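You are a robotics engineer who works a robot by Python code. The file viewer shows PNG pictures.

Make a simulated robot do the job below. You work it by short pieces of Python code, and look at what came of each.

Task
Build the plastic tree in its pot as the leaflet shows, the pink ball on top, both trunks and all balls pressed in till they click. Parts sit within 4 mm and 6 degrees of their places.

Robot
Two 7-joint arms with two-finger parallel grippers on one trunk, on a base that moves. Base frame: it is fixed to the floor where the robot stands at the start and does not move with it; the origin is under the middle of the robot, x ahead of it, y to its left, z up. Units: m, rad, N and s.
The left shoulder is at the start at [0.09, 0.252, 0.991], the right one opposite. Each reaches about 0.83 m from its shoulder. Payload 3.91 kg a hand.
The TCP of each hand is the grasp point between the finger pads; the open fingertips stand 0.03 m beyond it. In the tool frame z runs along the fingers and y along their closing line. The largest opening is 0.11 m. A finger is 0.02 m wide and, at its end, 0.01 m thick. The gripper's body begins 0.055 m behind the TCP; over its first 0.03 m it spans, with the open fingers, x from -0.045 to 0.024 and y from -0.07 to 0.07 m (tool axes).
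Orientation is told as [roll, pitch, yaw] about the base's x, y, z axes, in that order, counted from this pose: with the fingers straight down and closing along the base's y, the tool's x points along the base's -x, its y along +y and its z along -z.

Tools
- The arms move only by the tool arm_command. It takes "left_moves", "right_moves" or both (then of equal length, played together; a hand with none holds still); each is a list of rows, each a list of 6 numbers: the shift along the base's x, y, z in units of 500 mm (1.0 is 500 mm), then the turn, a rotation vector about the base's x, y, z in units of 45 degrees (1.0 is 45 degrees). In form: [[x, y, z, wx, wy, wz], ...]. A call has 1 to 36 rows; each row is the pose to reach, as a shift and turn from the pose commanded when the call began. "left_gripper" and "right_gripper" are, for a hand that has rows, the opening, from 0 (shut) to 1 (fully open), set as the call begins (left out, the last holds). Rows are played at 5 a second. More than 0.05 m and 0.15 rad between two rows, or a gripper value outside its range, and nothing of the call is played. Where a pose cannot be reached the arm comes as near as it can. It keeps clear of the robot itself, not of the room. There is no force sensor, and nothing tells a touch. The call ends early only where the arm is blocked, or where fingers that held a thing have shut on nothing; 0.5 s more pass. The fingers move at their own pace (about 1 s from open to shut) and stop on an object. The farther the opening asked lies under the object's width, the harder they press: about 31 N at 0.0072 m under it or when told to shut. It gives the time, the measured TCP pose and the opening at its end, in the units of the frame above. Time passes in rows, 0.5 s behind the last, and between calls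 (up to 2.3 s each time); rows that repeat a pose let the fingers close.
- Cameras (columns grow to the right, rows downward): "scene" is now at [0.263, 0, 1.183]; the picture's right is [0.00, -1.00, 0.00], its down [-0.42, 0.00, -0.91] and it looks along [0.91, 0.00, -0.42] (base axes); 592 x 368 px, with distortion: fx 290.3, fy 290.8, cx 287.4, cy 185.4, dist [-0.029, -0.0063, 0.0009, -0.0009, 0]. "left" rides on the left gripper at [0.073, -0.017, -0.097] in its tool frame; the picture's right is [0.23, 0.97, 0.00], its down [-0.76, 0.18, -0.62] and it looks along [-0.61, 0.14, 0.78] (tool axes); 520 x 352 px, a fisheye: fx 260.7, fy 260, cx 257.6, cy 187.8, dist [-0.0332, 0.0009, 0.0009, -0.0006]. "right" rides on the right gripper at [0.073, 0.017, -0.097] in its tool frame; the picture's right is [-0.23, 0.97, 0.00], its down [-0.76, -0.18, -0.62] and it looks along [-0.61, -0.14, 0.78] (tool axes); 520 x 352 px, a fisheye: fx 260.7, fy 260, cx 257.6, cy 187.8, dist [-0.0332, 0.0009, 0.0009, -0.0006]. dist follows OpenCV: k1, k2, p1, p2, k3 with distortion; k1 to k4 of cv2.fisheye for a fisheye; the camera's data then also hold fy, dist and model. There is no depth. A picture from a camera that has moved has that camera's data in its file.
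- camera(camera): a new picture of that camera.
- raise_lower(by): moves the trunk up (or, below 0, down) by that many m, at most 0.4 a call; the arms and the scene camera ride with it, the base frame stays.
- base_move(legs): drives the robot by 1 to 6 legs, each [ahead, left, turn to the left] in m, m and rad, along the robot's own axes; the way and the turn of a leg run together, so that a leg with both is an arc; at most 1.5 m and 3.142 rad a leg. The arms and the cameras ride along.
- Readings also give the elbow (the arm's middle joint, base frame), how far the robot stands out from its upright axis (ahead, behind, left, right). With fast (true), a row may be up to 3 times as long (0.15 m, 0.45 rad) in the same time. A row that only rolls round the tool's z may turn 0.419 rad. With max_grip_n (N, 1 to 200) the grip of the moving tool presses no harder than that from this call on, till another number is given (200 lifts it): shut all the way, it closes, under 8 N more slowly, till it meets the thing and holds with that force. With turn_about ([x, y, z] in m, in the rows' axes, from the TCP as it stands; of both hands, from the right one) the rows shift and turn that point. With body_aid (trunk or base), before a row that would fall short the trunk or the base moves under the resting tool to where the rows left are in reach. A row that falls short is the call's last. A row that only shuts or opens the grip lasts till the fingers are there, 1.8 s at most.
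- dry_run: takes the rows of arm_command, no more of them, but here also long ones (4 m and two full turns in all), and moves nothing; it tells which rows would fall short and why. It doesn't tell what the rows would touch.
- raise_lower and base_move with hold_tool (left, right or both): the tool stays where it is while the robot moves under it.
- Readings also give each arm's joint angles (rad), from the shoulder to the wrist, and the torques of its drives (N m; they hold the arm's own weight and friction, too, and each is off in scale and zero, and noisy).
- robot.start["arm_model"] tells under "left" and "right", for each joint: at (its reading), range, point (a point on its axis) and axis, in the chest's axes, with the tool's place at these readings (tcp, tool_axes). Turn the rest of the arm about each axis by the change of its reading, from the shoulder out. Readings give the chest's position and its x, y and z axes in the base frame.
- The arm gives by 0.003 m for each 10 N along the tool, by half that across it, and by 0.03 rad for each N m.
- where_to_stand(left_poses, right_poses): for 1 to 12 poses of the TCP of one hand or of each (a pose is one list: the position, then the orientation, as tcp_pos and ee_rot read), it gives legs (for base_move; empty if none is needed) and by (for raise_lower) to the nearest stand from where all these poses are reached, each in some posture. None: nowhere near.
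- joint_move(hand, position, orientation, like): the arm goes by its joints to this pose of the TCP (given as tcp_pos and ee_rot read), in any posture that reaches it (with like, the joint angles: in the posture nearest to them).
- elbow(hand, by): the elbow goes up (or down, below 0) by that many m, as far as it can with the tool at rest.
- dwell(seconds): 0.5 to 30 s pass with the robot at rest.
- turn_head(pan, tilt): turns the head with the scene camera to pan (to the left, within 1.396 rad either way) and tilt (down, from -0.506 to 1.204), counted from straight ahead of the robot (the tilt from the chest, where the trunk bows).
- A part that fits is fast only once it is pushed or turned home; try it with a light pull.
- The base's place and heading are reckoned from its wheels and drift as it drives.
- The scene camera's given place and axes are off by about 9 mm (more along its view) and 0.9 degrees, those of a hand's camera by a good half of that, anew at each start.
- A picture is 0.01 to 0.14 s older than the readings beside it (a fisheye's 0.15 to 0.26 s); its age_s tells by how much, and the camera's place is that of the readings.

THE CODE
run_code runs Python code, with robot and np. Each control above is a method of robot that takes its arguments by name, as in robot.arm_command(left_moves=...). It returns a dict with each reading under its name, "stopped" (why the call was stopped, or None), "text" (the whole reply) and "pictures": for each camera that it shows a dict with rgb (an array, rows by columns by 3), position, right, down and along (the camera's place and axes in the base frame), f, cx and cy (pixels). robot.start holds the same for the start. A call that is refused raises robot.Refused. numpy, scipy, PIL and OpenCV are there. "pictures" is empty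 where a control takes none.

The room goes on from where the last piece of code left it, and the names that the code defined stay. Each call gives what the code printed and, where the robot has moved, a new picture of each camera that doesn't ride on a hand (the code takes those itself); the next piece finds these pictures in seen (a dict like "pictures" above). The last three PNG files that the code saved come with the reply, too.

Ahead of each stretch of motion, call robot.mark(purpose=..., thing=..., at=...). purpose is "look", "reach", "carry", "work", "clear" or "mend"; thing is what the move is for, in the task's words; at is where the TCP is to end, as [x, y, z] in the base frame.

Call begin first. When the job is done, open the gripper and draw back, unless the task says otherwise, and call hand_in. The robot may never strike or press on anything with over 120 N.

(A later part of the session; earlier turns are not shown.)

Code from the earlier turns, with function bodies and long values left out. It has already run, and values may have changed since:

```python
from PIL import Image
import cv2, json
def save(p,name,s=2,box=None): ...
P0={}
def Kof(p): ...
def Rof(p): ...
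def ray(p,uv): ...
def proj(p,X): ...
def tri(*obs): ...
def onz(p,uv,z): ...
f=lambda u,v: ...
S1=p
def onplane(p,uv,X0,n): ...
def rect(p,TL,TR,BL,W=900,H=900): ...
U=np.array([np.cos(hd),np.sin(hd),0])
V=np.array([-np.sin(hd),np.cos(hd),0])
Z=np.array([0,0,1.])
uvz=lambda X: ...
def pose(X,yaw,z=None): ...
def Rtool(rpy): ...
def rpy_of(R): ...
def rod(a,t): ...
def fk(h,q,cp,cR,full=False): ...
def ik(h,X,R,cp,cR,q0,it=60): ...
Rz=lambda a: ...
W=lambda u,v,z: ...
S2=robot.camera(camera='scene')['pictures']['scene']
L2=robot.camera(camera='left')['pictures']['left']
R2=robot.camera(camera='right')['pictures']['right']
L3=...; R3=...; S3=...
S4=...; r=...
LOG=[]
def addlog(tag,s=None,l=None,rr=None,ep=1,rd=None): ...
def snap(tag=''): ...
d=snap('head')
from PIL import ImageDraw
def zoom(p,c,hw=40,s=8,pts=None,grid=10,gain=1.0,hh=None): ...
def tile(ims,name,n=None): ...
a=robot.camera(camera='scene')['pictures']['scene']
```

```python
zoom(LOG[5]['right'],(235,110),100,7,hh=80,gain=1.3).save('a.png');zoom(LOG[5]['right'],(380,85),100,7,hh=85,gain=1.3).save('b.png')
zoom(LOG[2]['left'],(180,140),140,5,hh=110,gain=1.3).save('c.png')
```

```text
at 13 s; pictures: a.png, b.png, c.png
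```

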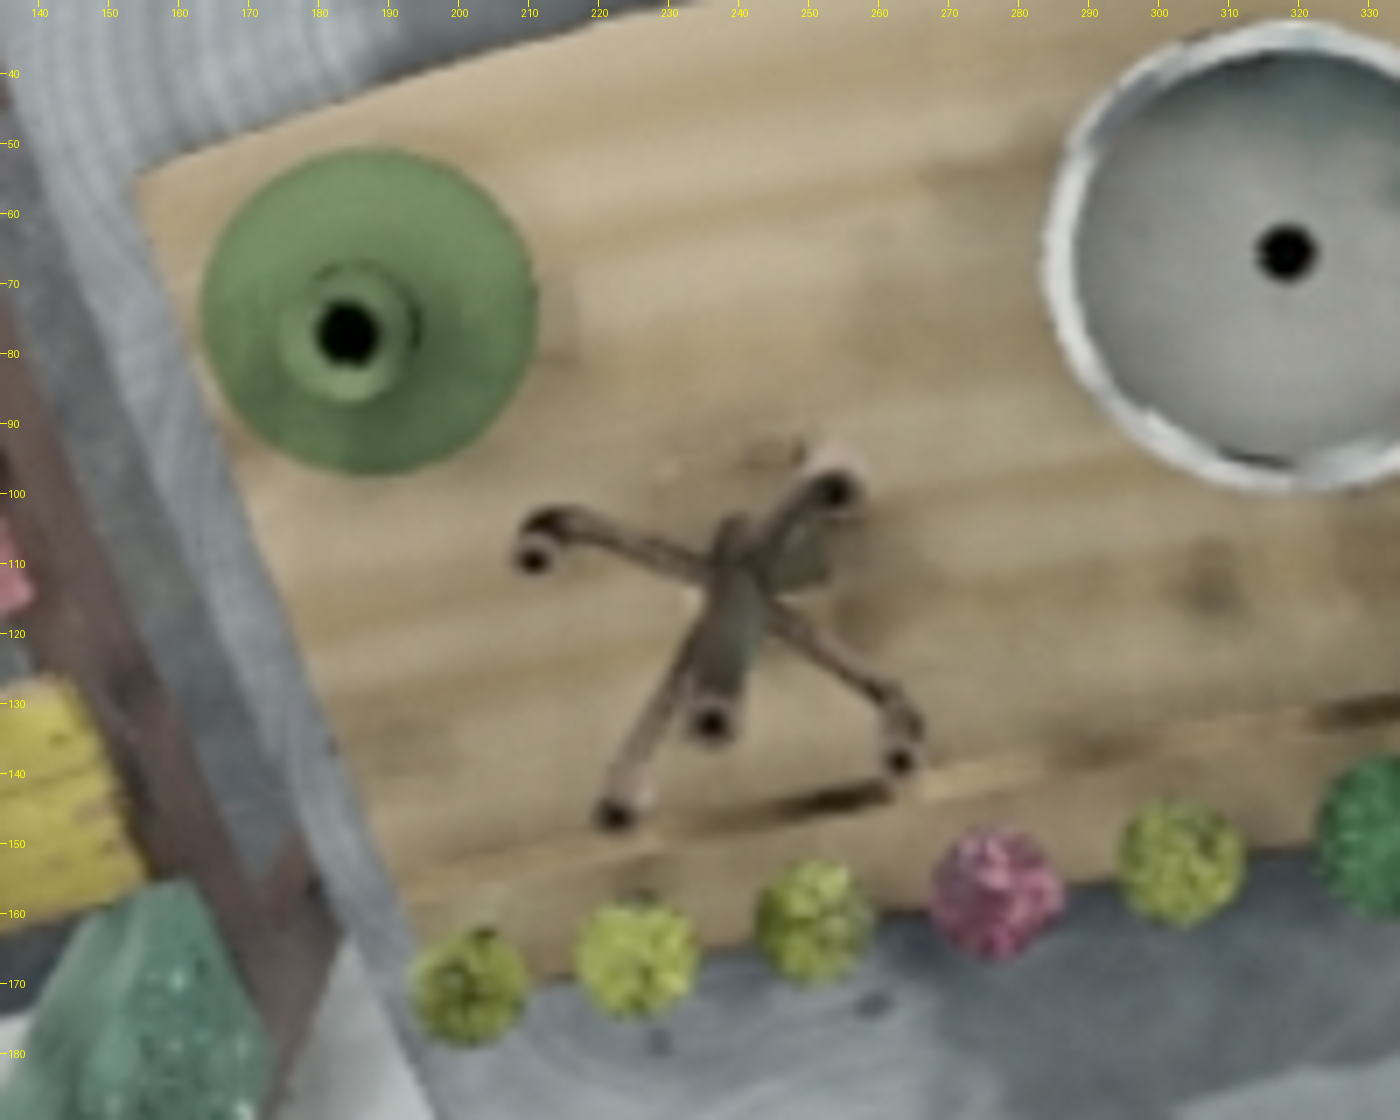

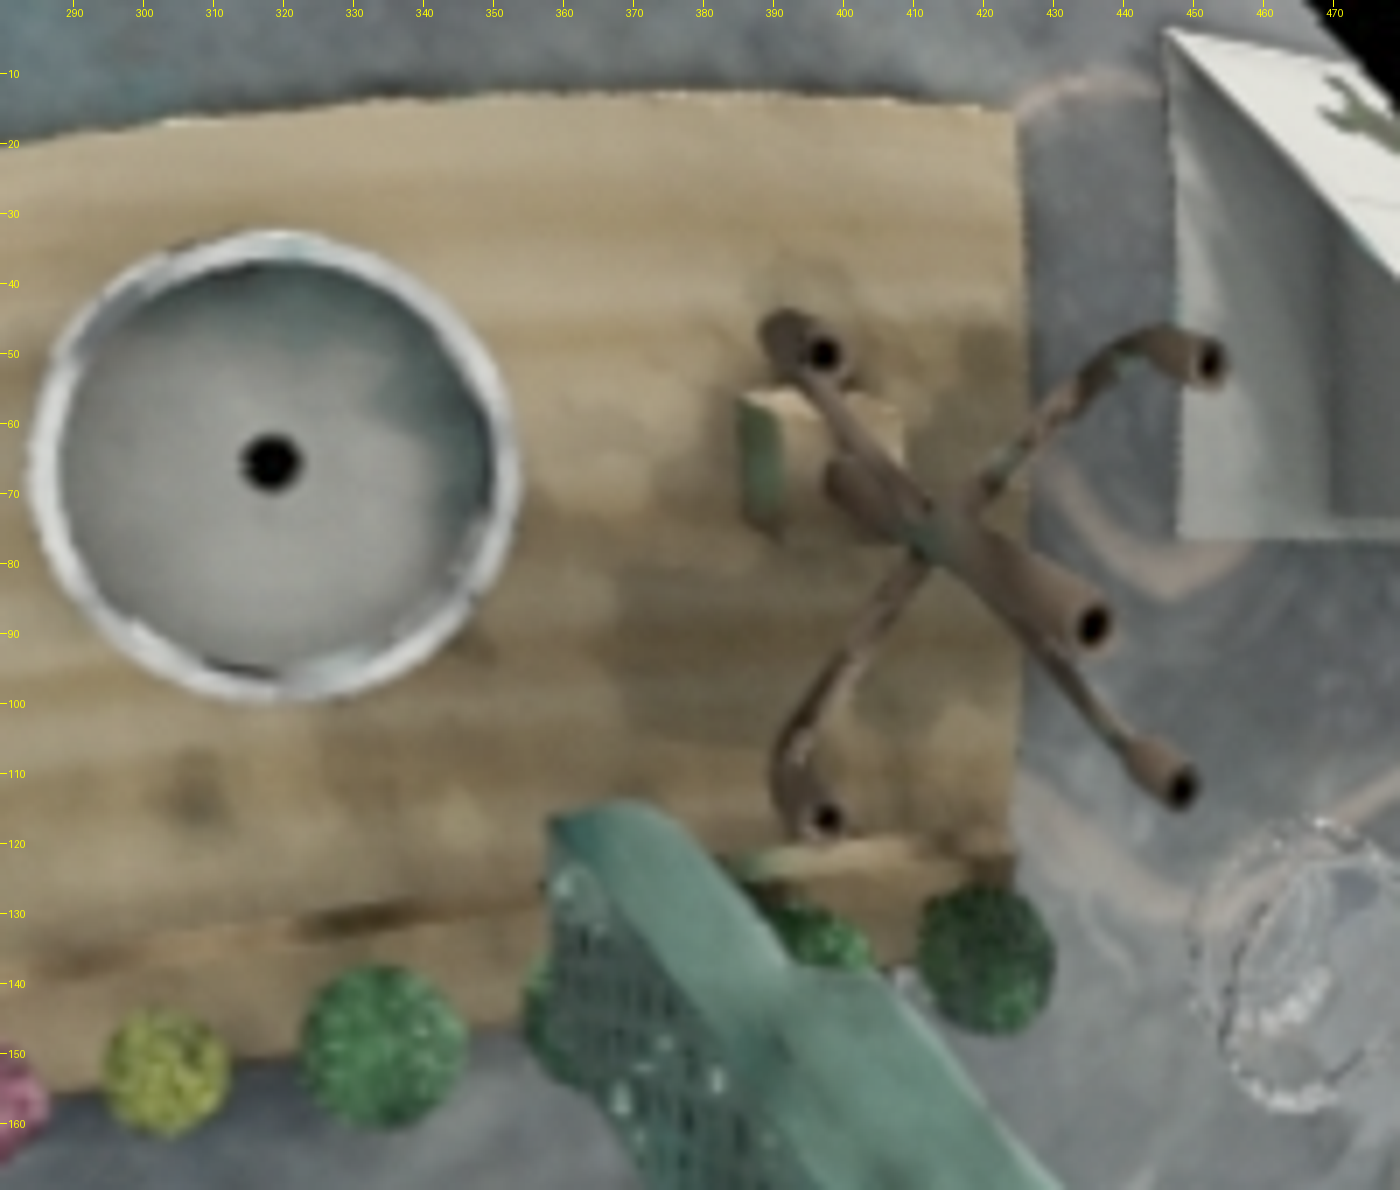

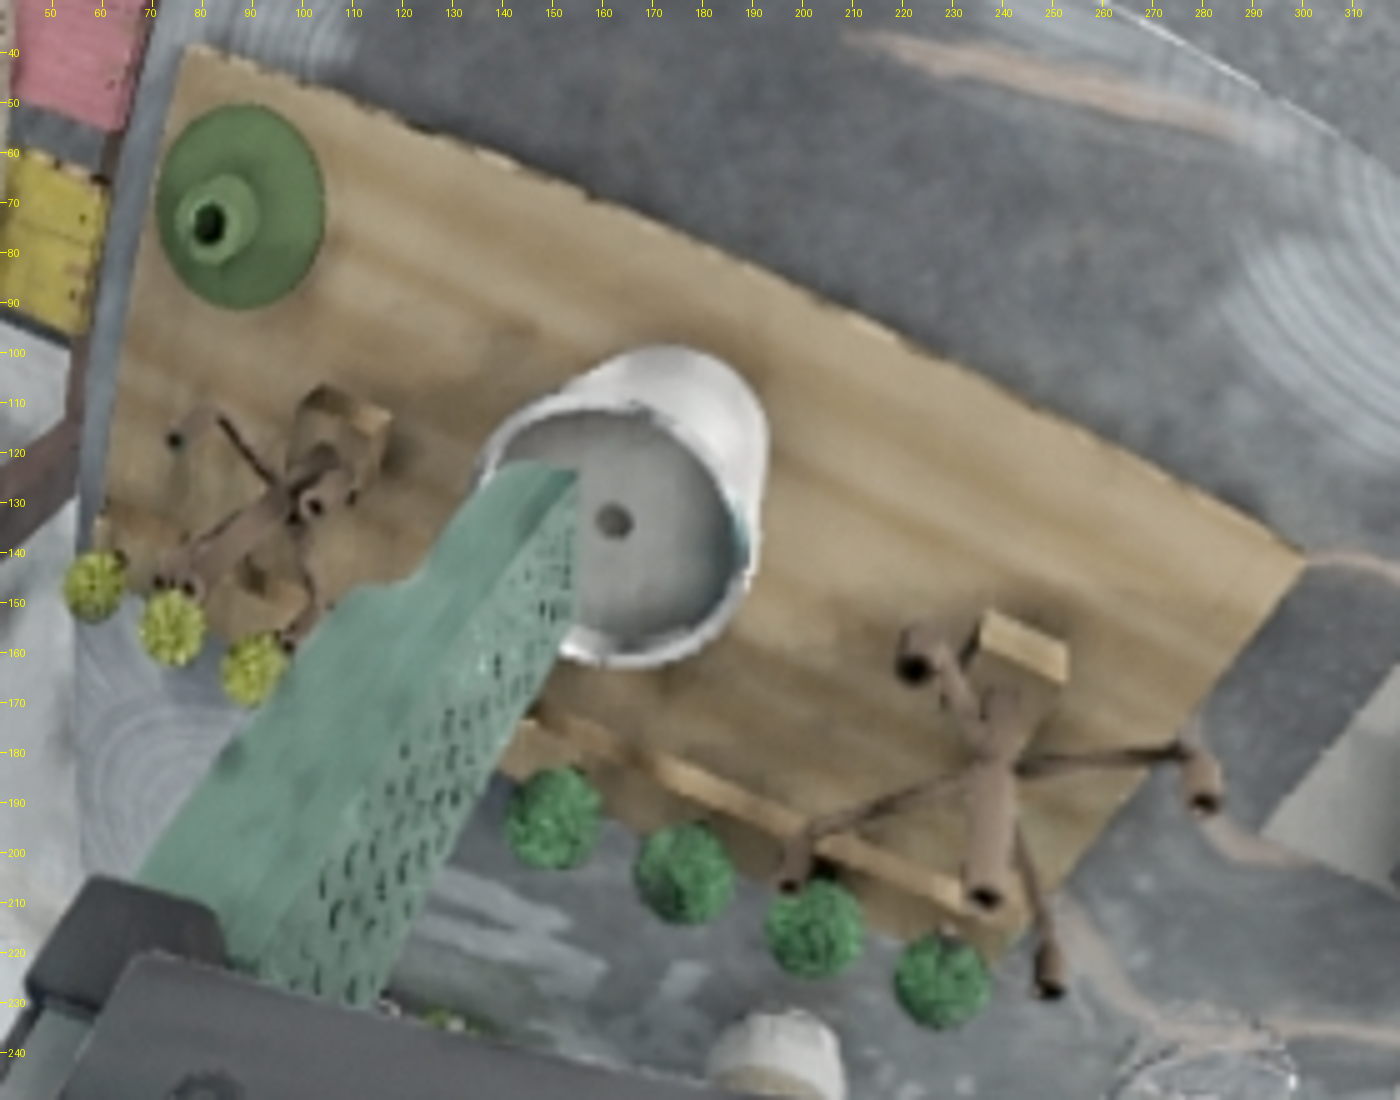

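```python
from scipy.sparse import lil_matrix
from scipy import ndimage as ndi
OBS={}
def add(i,c,x0,y0,s,sig=0.4,**kw):
    for n,(X,Y) in kw.items(): OBS[(n,i,c)]=(np.array([x0+X/s-.5,y0+Y/s-.5]),sig)
add(5,'scene',105,175,6,Ld=(318,260),LT=(453,402),La=(157,700),Lb=(693,704),Lc=(764,261),pot=(1230,673),b0=(510,158),b1=(721,159),b2=(932,160),b3=(1144,161))
add(5,'scene',280,180,6,b4=(286,143),b5=(450,142),b6=(613,146),b7=(775,147),b8=(936,148),Ud=(577,238),Uc=(826,239),UT=(773,283),Ua=(632,473),Ub=(914,473),disc=(1054,789),FR=(1300,1066))
add(5,'right',135,30,7,disc=(349,333),Ub=(534,559),Ua=(836,492),UT=(711,723),Uc=(617,815),Ud=(900,761),pot=(1287,253),b8=(470,988),b7=(637,958),b6=(814,923),b5=(996,892),b4=(1181,861),FR=(134,178))
add(5,'right',280,0,7,Lb=(823,353),La=(1210,360),LT=(1093,625),Lc=(827,818),Ld=(1181,789),b3=(383,1046),b0=(986,960),FL=(1015,110))
add(2,'left',40,30,5,disc=(209,222),pot=(614,522),Lb=(914,669),La=(1205,801),LT=(985,897),Lc=(790,885),Ld=(1051,990),Ub=(176,440),Ua=(315,507),b8=(94,587),b7=(174,628),b3=(553,818),b2=(684,874),b1=(815,929),b0=(942,981),FR=(187,48),FL=(1305,562))
add(5,'left',0,0,2,1,b0=(461,131),b1=(382,119),b2=(309,110),b3=(242,106),b4=(191,105),b5=(151,106),Ld=(494,32),Lc=(328,13))
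add(0,'scene',100,160,6,.5,pot=(833,478),Lb=(412,319),Lc=(625,160),b0=(548,198),b2=(840,243),b3=(996,265))
add(0,'scene',260,180,6,.5,disc=(652,717),UT=(409,155),Ua=(265,292),Ub=(505,337),Uc=(534,209),Ud=(312,176),b4=(188,188),b7=(611,248),b8=(762,276))
CAL={c:np.zeros(6) for c in ['scene','left','right']};EP=np.zeros(3);PN={};PT={}
def cor(p,cal=None,ep=None,pn=None):
    cal=CAL[p['cam']] if cal is None else cal;ep=EP if ep is None else ep
    pn=PN.get(p['id'],np.zeros(6)) if pn is None else pn
    R=Rof(p).T;c=cal+pn
    pos=p['position']+R@c[:3];R=R@cv2.Rodrigues(c[3:])[0]
    if p['ep']==0:
        o=np.array([.72,.1,0]);pos=Rz(ep[2])@(pos-o)+o+[ep[0],ep[1],0];R=Rz(ep[2])@R
    q=dict(p);q.update(position=pos,right=R[:,0],down=R[:,1],along=R[:,2]);return q
C=lambda i,c:cor(LOG[i][c])
def BA(show=True):
    global EP,COV
    from collections import Counter
    cnt=Counter(k[0] for k in OBS);names=sorted(n for n in cnt if cnt[n]>=2)
    ks=[k for k in OBS if cnt[k[0]]>=2];pics=sorted({k[1:] for k in ks});ni={n:i for i,n in enumerate(names)}
    by={pc:[k for k in ks if k[1:]==pc] for pc in pics}
    dat={pc:(np.array([ni[k[0]] for k in by[pc]]),np.array([OBS[k][0] for k in by[pc]]),np.array([OBS[k][1] for k in by[pc]])) for pc in pics}
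    for n in names:
        if n not in PT: PT[n]=tri(*[(C(*k[1:]),OBS[k][0]) for k in ks if k[0]==n])[0]
    cams=['scene','left','right'];o1=21;o2=21+6*len(pics)
    x0=np.r_[np.concatenate([CAL[c] for c in cams]),EP,np.concatenate([PN.get(pc,np.zeros(6)) for pc in pics]),np.concatenate([PT[n] for n in names])]
    sg=np.r_[.005,.005,.008,[.01]*3,([.003]*3+[.006]*3)*2,.01,.01,.02,np.concatenate([[.0004]*3+[.0015]*3 for pc in pics])]
    def rs(x,j,pc):
        ci=cams.index(pc[1]);q=cor(LOG[pc[0]][pc[1]],x[6*ci:6*ci+6],x[18:21],x[o1+6*j:o1+6*j+6]);ii,uv,s=dat[pc]
        return ((proj(q,x[o2:].reshape(-1,3)[ii]).reshape(-1,2)-uv)/s[:,None]).ravel()
    x=x0.copy();N=len(x)
    for it in range(8):
        H=np.zeros((N,N));g=np.zeros(N);H[range(o2),range(o2)]=1/sg**2;g[:o2]=x[:o2]/sg**2
        for j,pc in enumerate(pics):
            r0=rs(x,j,pc);ci=cams.index(pc[1]);ii=dat[pc][0];J=np.zeros((len(r0),N))
            for k in range(6):
                y=x.copy();y[6*ci+k]+=1e-6;J[:,6*ci+k]=J[:,o1+6*j+k]=(rs(y,j,pc)-r0)/1e-6
            for k in range(3):
                if LOG[pc[0]][pc[1]]['ep']==0: y=x.copy();y[18+k]+=1e-6;J[:,18+k]=(rs(y,j,pc)-r0)/1e-6
                y=x.copy();y[o2+k::3]+=1e-6;J[np.arange(len(r0)),o2+3*np.repeat(ii,2)+k]=(rs(y,j,pc)-r0)/1e-6
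            w=np.repeat(1/(1+(r0.reshape(-1,2)**2).sum(1)/(6 if it>1 else 1e3)),2)
            nz=np.where(np.abs(J).sum(0)>0)[0];Jn=J[:,nz]
            H[np.ix_(nz,nz)]+=Jn.T@(Jn*w[:,None]);g[nz]+=Jn.T@(w*r0)
        x-=np.linalg.solve(H+1e-3*np.eye(N),g)
    sd=np.sqrt(np.diag(np.linalg.inv(H)))
    for i,c in enumerate(cams):CAL[c]=x[6*i:6*i+6];print(c,(CAL[c]*1000).round(1),(sd[6*i:6*i+6]*1000).round(1))
    EP=x[18:21];print('ep',EP)
    for j,pc in enumerate(pics):
        PN[pc]=x[o1+6*j:o1+6*j+6]
        e=np.linalg.norm(rs(x,j,pc).reshape(-1,2),axis=1)*dat[pc][2]
        if show: print(pc,len(e),'med %.2f'%np.median(e),[(k[0],round(v,1)) for k,v in zip(by[pc],e) if v>1.2 and k[0][0]!='_'],(PN[pc]*1000).round(1))
    for n in names:
        PT[n]=x[o2+3*ni[n]:o2+3*ni[n]+3]
        if show and n[0]!='_':print(n,PT[n],uvz(PT[n]),(sd[o2+3*ni[n]:o2+3*ni[n]+3]*1000).round(1))
BA()
```

```text
scene [-2.5  2.4 -3.1 -4.7  2.5  4.2] [2.4 2.5 2.3 3.9 3.9 4.1]
left [ 0.4 -1.3 -0.6 -3.7 -2.6  5.7] [2.6 2.3 2.2 3.7 4.4 3.7]
right [-0.   1.8  3.4 -1.   1.9 -3.1] [2.6 2.2 2.  4.1 3.8 4. ]
ep [-0.0054 -0.0007  0.007 ]
(0, 'scene') 15 med 0.24 [] [ 0.  -0.1  0.   0.5 -0.3  0.1]
(2, 'left') 17 med 0.18 [] [ 0.  -0.1 -0.   0.2 -0.   0.5]
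(5, 'left') 8 med 0.42 [] [-0.   0.1  0.  -0.4 -0.2 -0.2]
(5, 'right') 21 med 0.18 [] [-0.   0.   0.1 -0.1  0.1 -0.2]
(5, 'scene') 22 med 0.19 [] [-0.   0.1 -0.1 -0.6  0.3 -0.1]
FL [0.7169 0.3888 0.7755] [0.5758 0.5776 0.7755] [3.  4.1 7.4]
FR [ 0.5463 -0.1765  0.7645] [ 0.574  -0.0129  0.7645] [3.4 5.1 7.1]
LT [0.805  0.2677 0.9352] [0.6949 0.4867 0.9352] [2.6 2.7 4.8]
La [0.7627 0.3443 0.9073] [0.6324 0.548  0.9073] [2.6 3.3 5.3]
Lb [0.728  0.2261 0.9062] [0.633  0.4248 0.9062] [2.1 2.6 4.6]
Lc [0.8449 0.19   0.9067] [0.7553 0.4237 0.9067] [2.4 2.5 4.7]
Ld [0.8817 0.3083 0.9059] [0.7568 0.5476 0.9059] [2.7 2.9 4.9]
UT [ 0.7429 -0.0764  0.9129] [0.7337 0.1392 0.9129] [2.4 3.6 4.7]
Ua [ 0.7177 -0.0295  0.8787] [0.6961 0.177  0.8787] [2.3 3.3 4.9]
Ub [ 0.6955 -0.1024  0.8774] [0.6957 0.1008 0.8774] [2.5 3.9 5.1]
Uc [ 0.7684 -0.1239  0.8776] [0.7718 0.101  0.8776] [2.6 4.1 5.2]
Ud [ 0.7891 -0.0508  0.8801] [0.7707 0.177  0.8801] [2.6 3.5 5.2]
b0 [0.9719 0.2682 0.8279] [0.8546 0.5349 0.8279] [3.5 3.  5.9]
b1 [0.9509 0.1981 0.827 ] [0.8545 0.4618 0.827 ] [3.7 2.8 6.1]
b2 [0.9294 0.128  0.8267] [0.854  0.3885 0.8267] [3.3 2.8 5.8]
b3 [0.9076 0.0583 0.8275] [0.853  0.3154 0.8275] [3.2 3.  5.8]
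b4 [ 0.8905 -0.0068  0.8173] [0.8552 0.2481 0.8173] [3.2 3.3 6. ]
b5 [ 0.8733 -0.0619  0.8183] [0.8545 0.1904 0.8183] [3.4 3.8 6.5]
b6 [ 0.8565 -0.1173  0.8166] [0.8543 0.1325 0.8166] [4.2 4.8 7.9]
b7 [ 0.8398 -0.1725  0.8169] [0.8541 0.0748 0.8169] [3.2 4.7 6.2]
b8 [ 0.8228 -0.2279  0.8159] [0.8536 0.0169 0.8159] [3.2 5.3 6.3]
disc [ 0.6269 -0.1397  0.7921] [0.6407 0.0454 0.7921] [2.9 4.3 6. ]
pot [0.7195 0.0958 0.8524] [0.662  0.2975 0.8524] [2.3 2.7 5.1]
at 13 s; pictures: none, as the robot has not moved
```

```python
RES=0.0015;gu=np.arange(1.2,0.4,-RES);gv=np.arange(1.0,-0.06,-RES)
def ortho(p,z):
    vv,uu=np.meshgrid(gv,gu);X=uu.reshape(-1,1)*U+vv.reshape(-1,1)*V+z*Z
    u=proj(p,X).reshape(len(gu),len(gv),2).astype(np.float32)
    dd=X-p['position'];cs=(dd@p['along']/np.linalg.norm(dd,axis=1)).reshape(u.shape[:2]);u[cs<.55]=-10
    return cv2.remap(p['rgb'],u[...,0],u[...,1],cv2.INTER_CUBIC)
tile([Image.fromarray(ortho(C(*k),0.76)) for k in [(5,'scene'),(5,'right'),(5,'left'),(2,'left')]],'a.png',2)
def toolpts(i,h,P):
    rd=LOG[i]['r'];return np.array(rd[h+'_tcp_pos'])+np.array(P)@Rtool(rd[h+'_ee_rot']).T
def fingers(w): return np.array([[x,s*w/2,z] for s in(-1,1) for x in(-.01,.01) for z in np.arange(-.03,.031,.005)]+[[x,s*(w/2+t),.03] for s in(-1,1) for x in np.arange(-.01,.011,.005) for t in (0,.01)])
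ims=[]
for h in ['left','right']:
    p=C(5,h);u=proj(p,toolpts(5,h,fingers(.11)));ims+=[zoom(p,(135,190),75,5,u,gain=1.5),zoom(p,(385,190),75,5,u,gain=1.5)]
tile(ims,'b.png',2)
p=C(4,'scene');zoom(p,(296,184),296,2,[proj(p,toolpts(5,h,fingers(.11))) for h in ['left','right']],grid=50,hh=184).save('c.png')
```

```text
at 13 s; pictures: a.png, b.png, c.png
```

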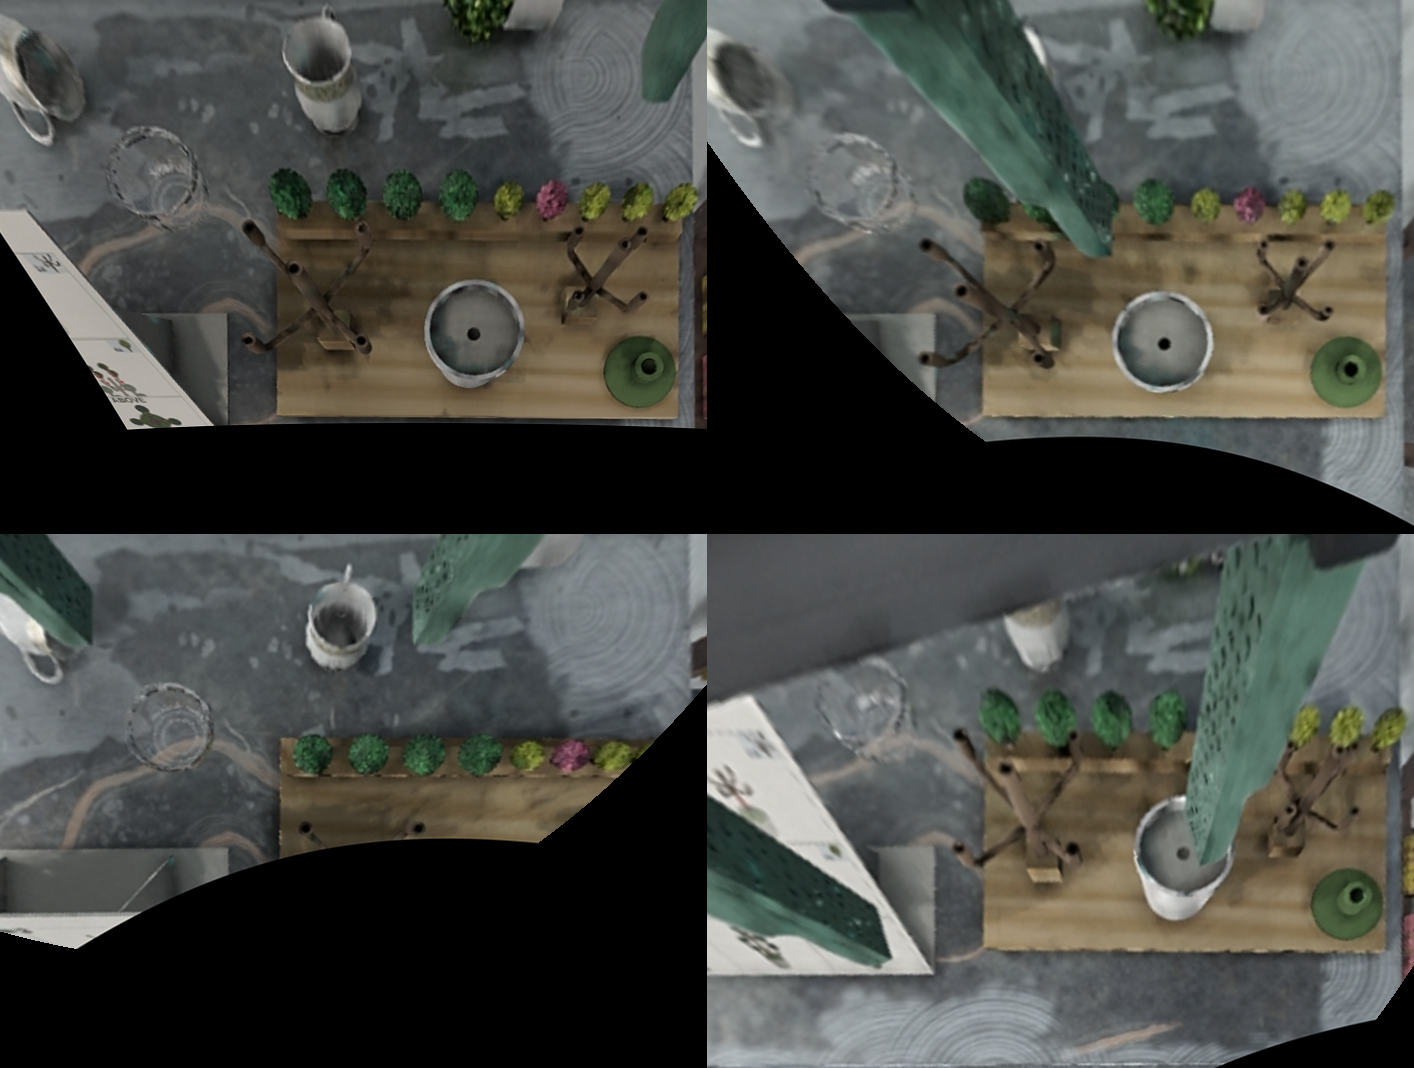

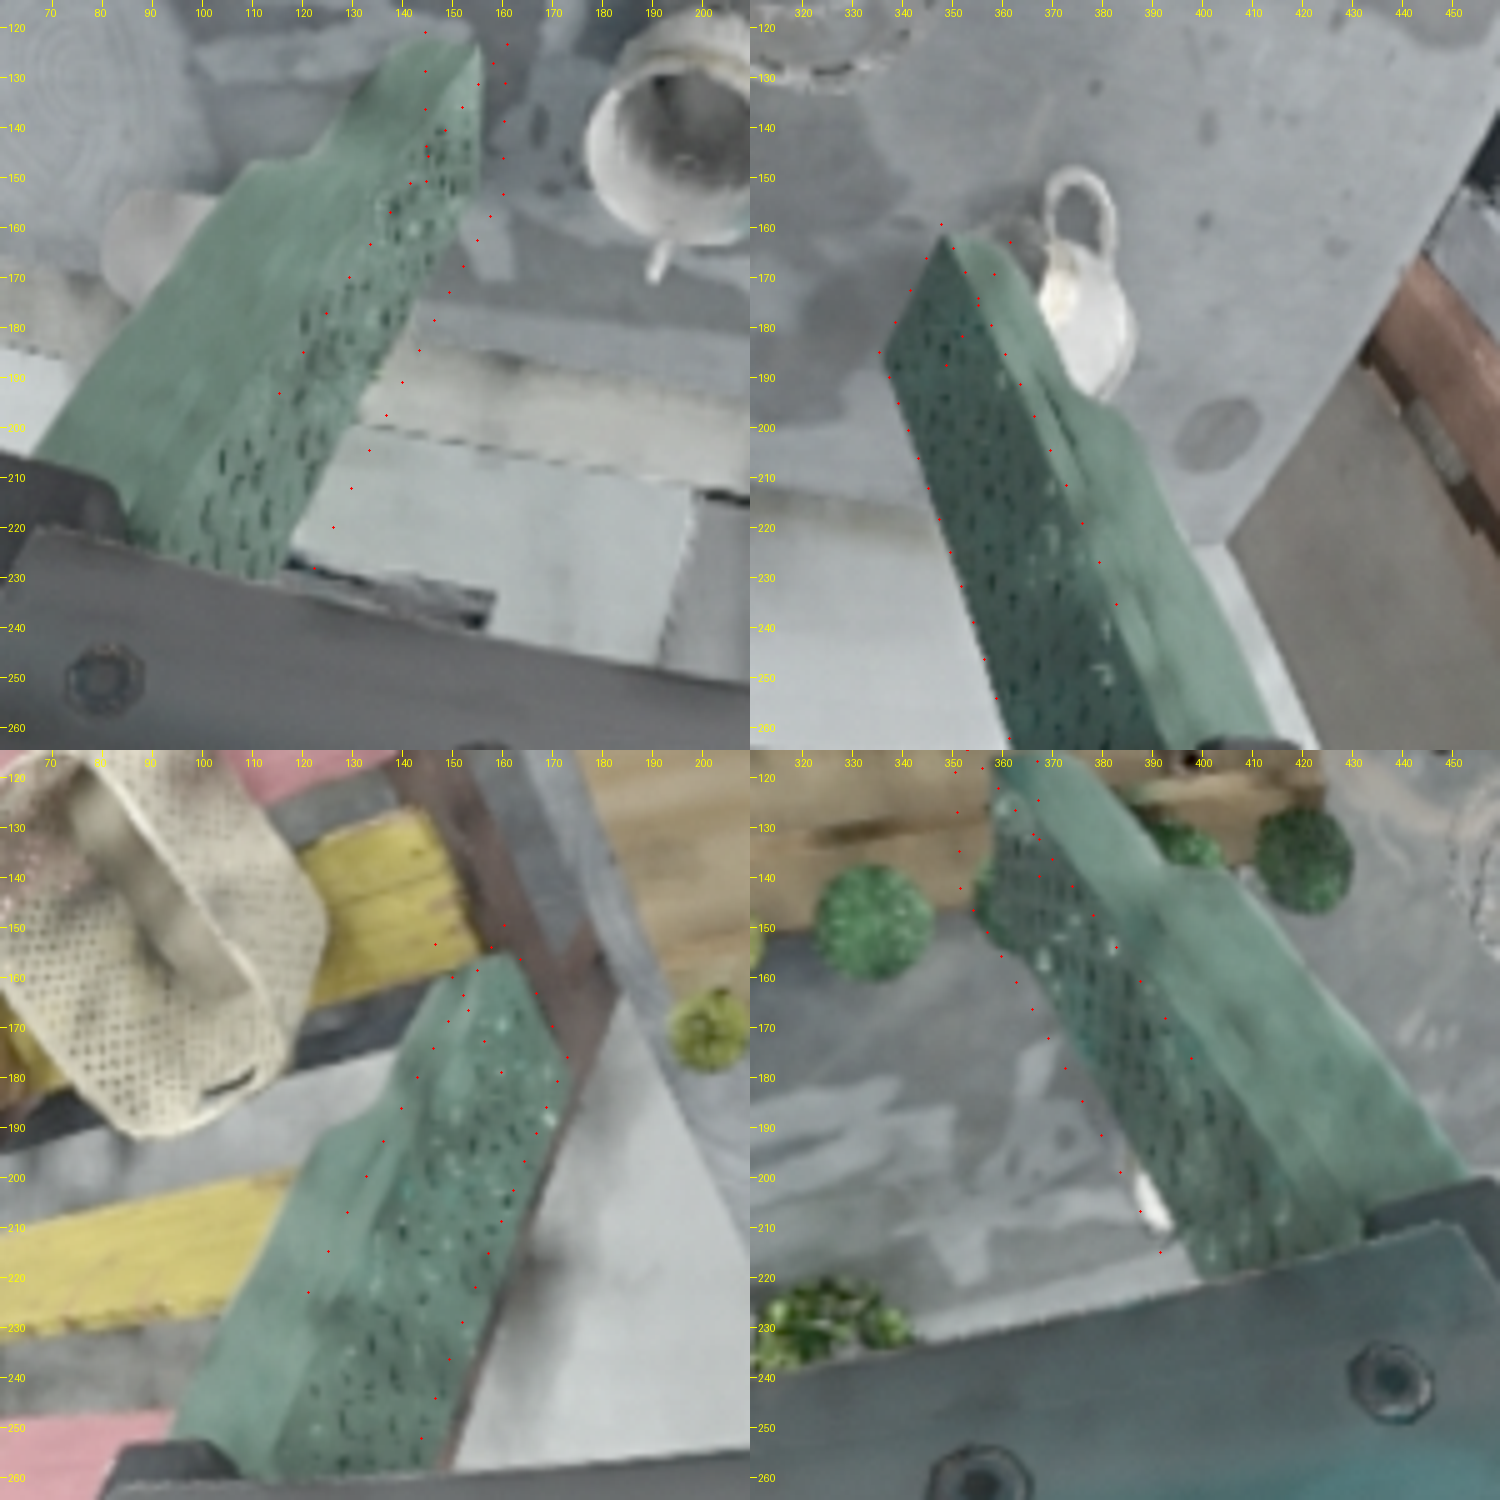

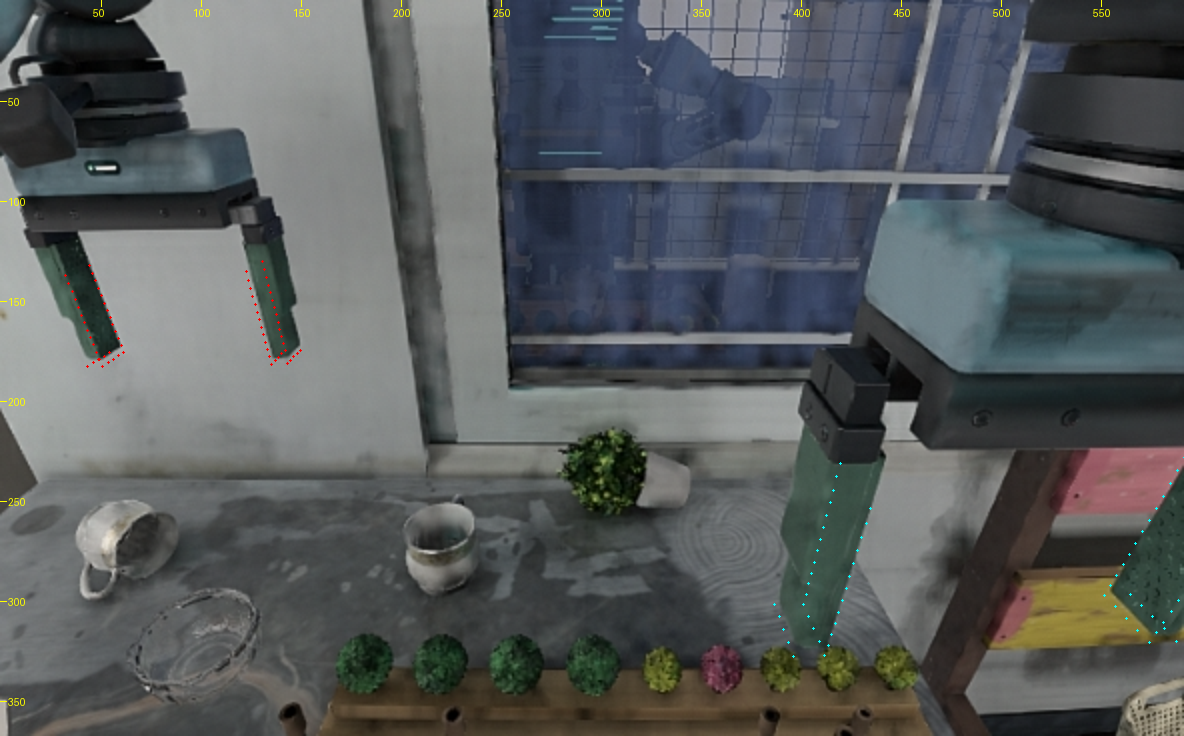

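```python
ims=[]
for i in [0,2,5]:
    ims+=[zoom(LOG[i]['left'],(150,138),24,8,gain=1.5),zoom(LOG[i]['left'],(345,175),24,8,gain=1.5),zoom(LOG[i]['right'],(165,170),24,8,gain=1.5),zoom(LOG[i]['right'],(362,132),24,8,gain=1.5)]
tile(ims,'a.png',4)
ims=[zoom(LOG[i]['scene'],c,24,8,gain=1.5) for i,c in [(4,(52,170)),(4,(142,170)),(4,(572,305)),(5,(26,26)),(5,(124,26)),(3,(334,152)),(3,(412,176)),(0,(24,200)),(0,(124,200)),(1,(316,156)),(1,(394,182))]]
tile(ims,'b.png',4)
for h in ['left','right']:
    for rd,p in [(robot.start,LOG[0][h]),(LOG[5]['r'],LOG[5][h])]:
        Rt=Rtool(rd[h+'_ee_rot']);print(Rt.T@(p['position']-rd[h+'_tcp_pos']),(Rof(p)@Rt).ravel())
```

```text
[ 0.0737 -0.0156 -0.0986] [ 0.228   0.9737 -0.0008 -0.763   0.1782 -0.6213 -0.6049  0.1423  0.7835]
[ 0.0746 -0.0158 -0.0964] [ 0.2262  0.9741 -0.002  -0.761   0.1754 -0.6246 -0.6081  0.1427  0.7809]
[ 0.0719  0.0186 -0.0988] [-0.2267  0.9739 -0.0015 -0.7614 -0.1782 -0.6233 -0.6073 -0.1401  0.782 ]
[ 0.0716  0.0179 -0.0986] [-0.2253  0.9743  0.0001 -0.762  -0.1762 -0.6232 -0.6072 -0.1404  0.782 ]
at 13 s; pictures: a.png, b.png
```

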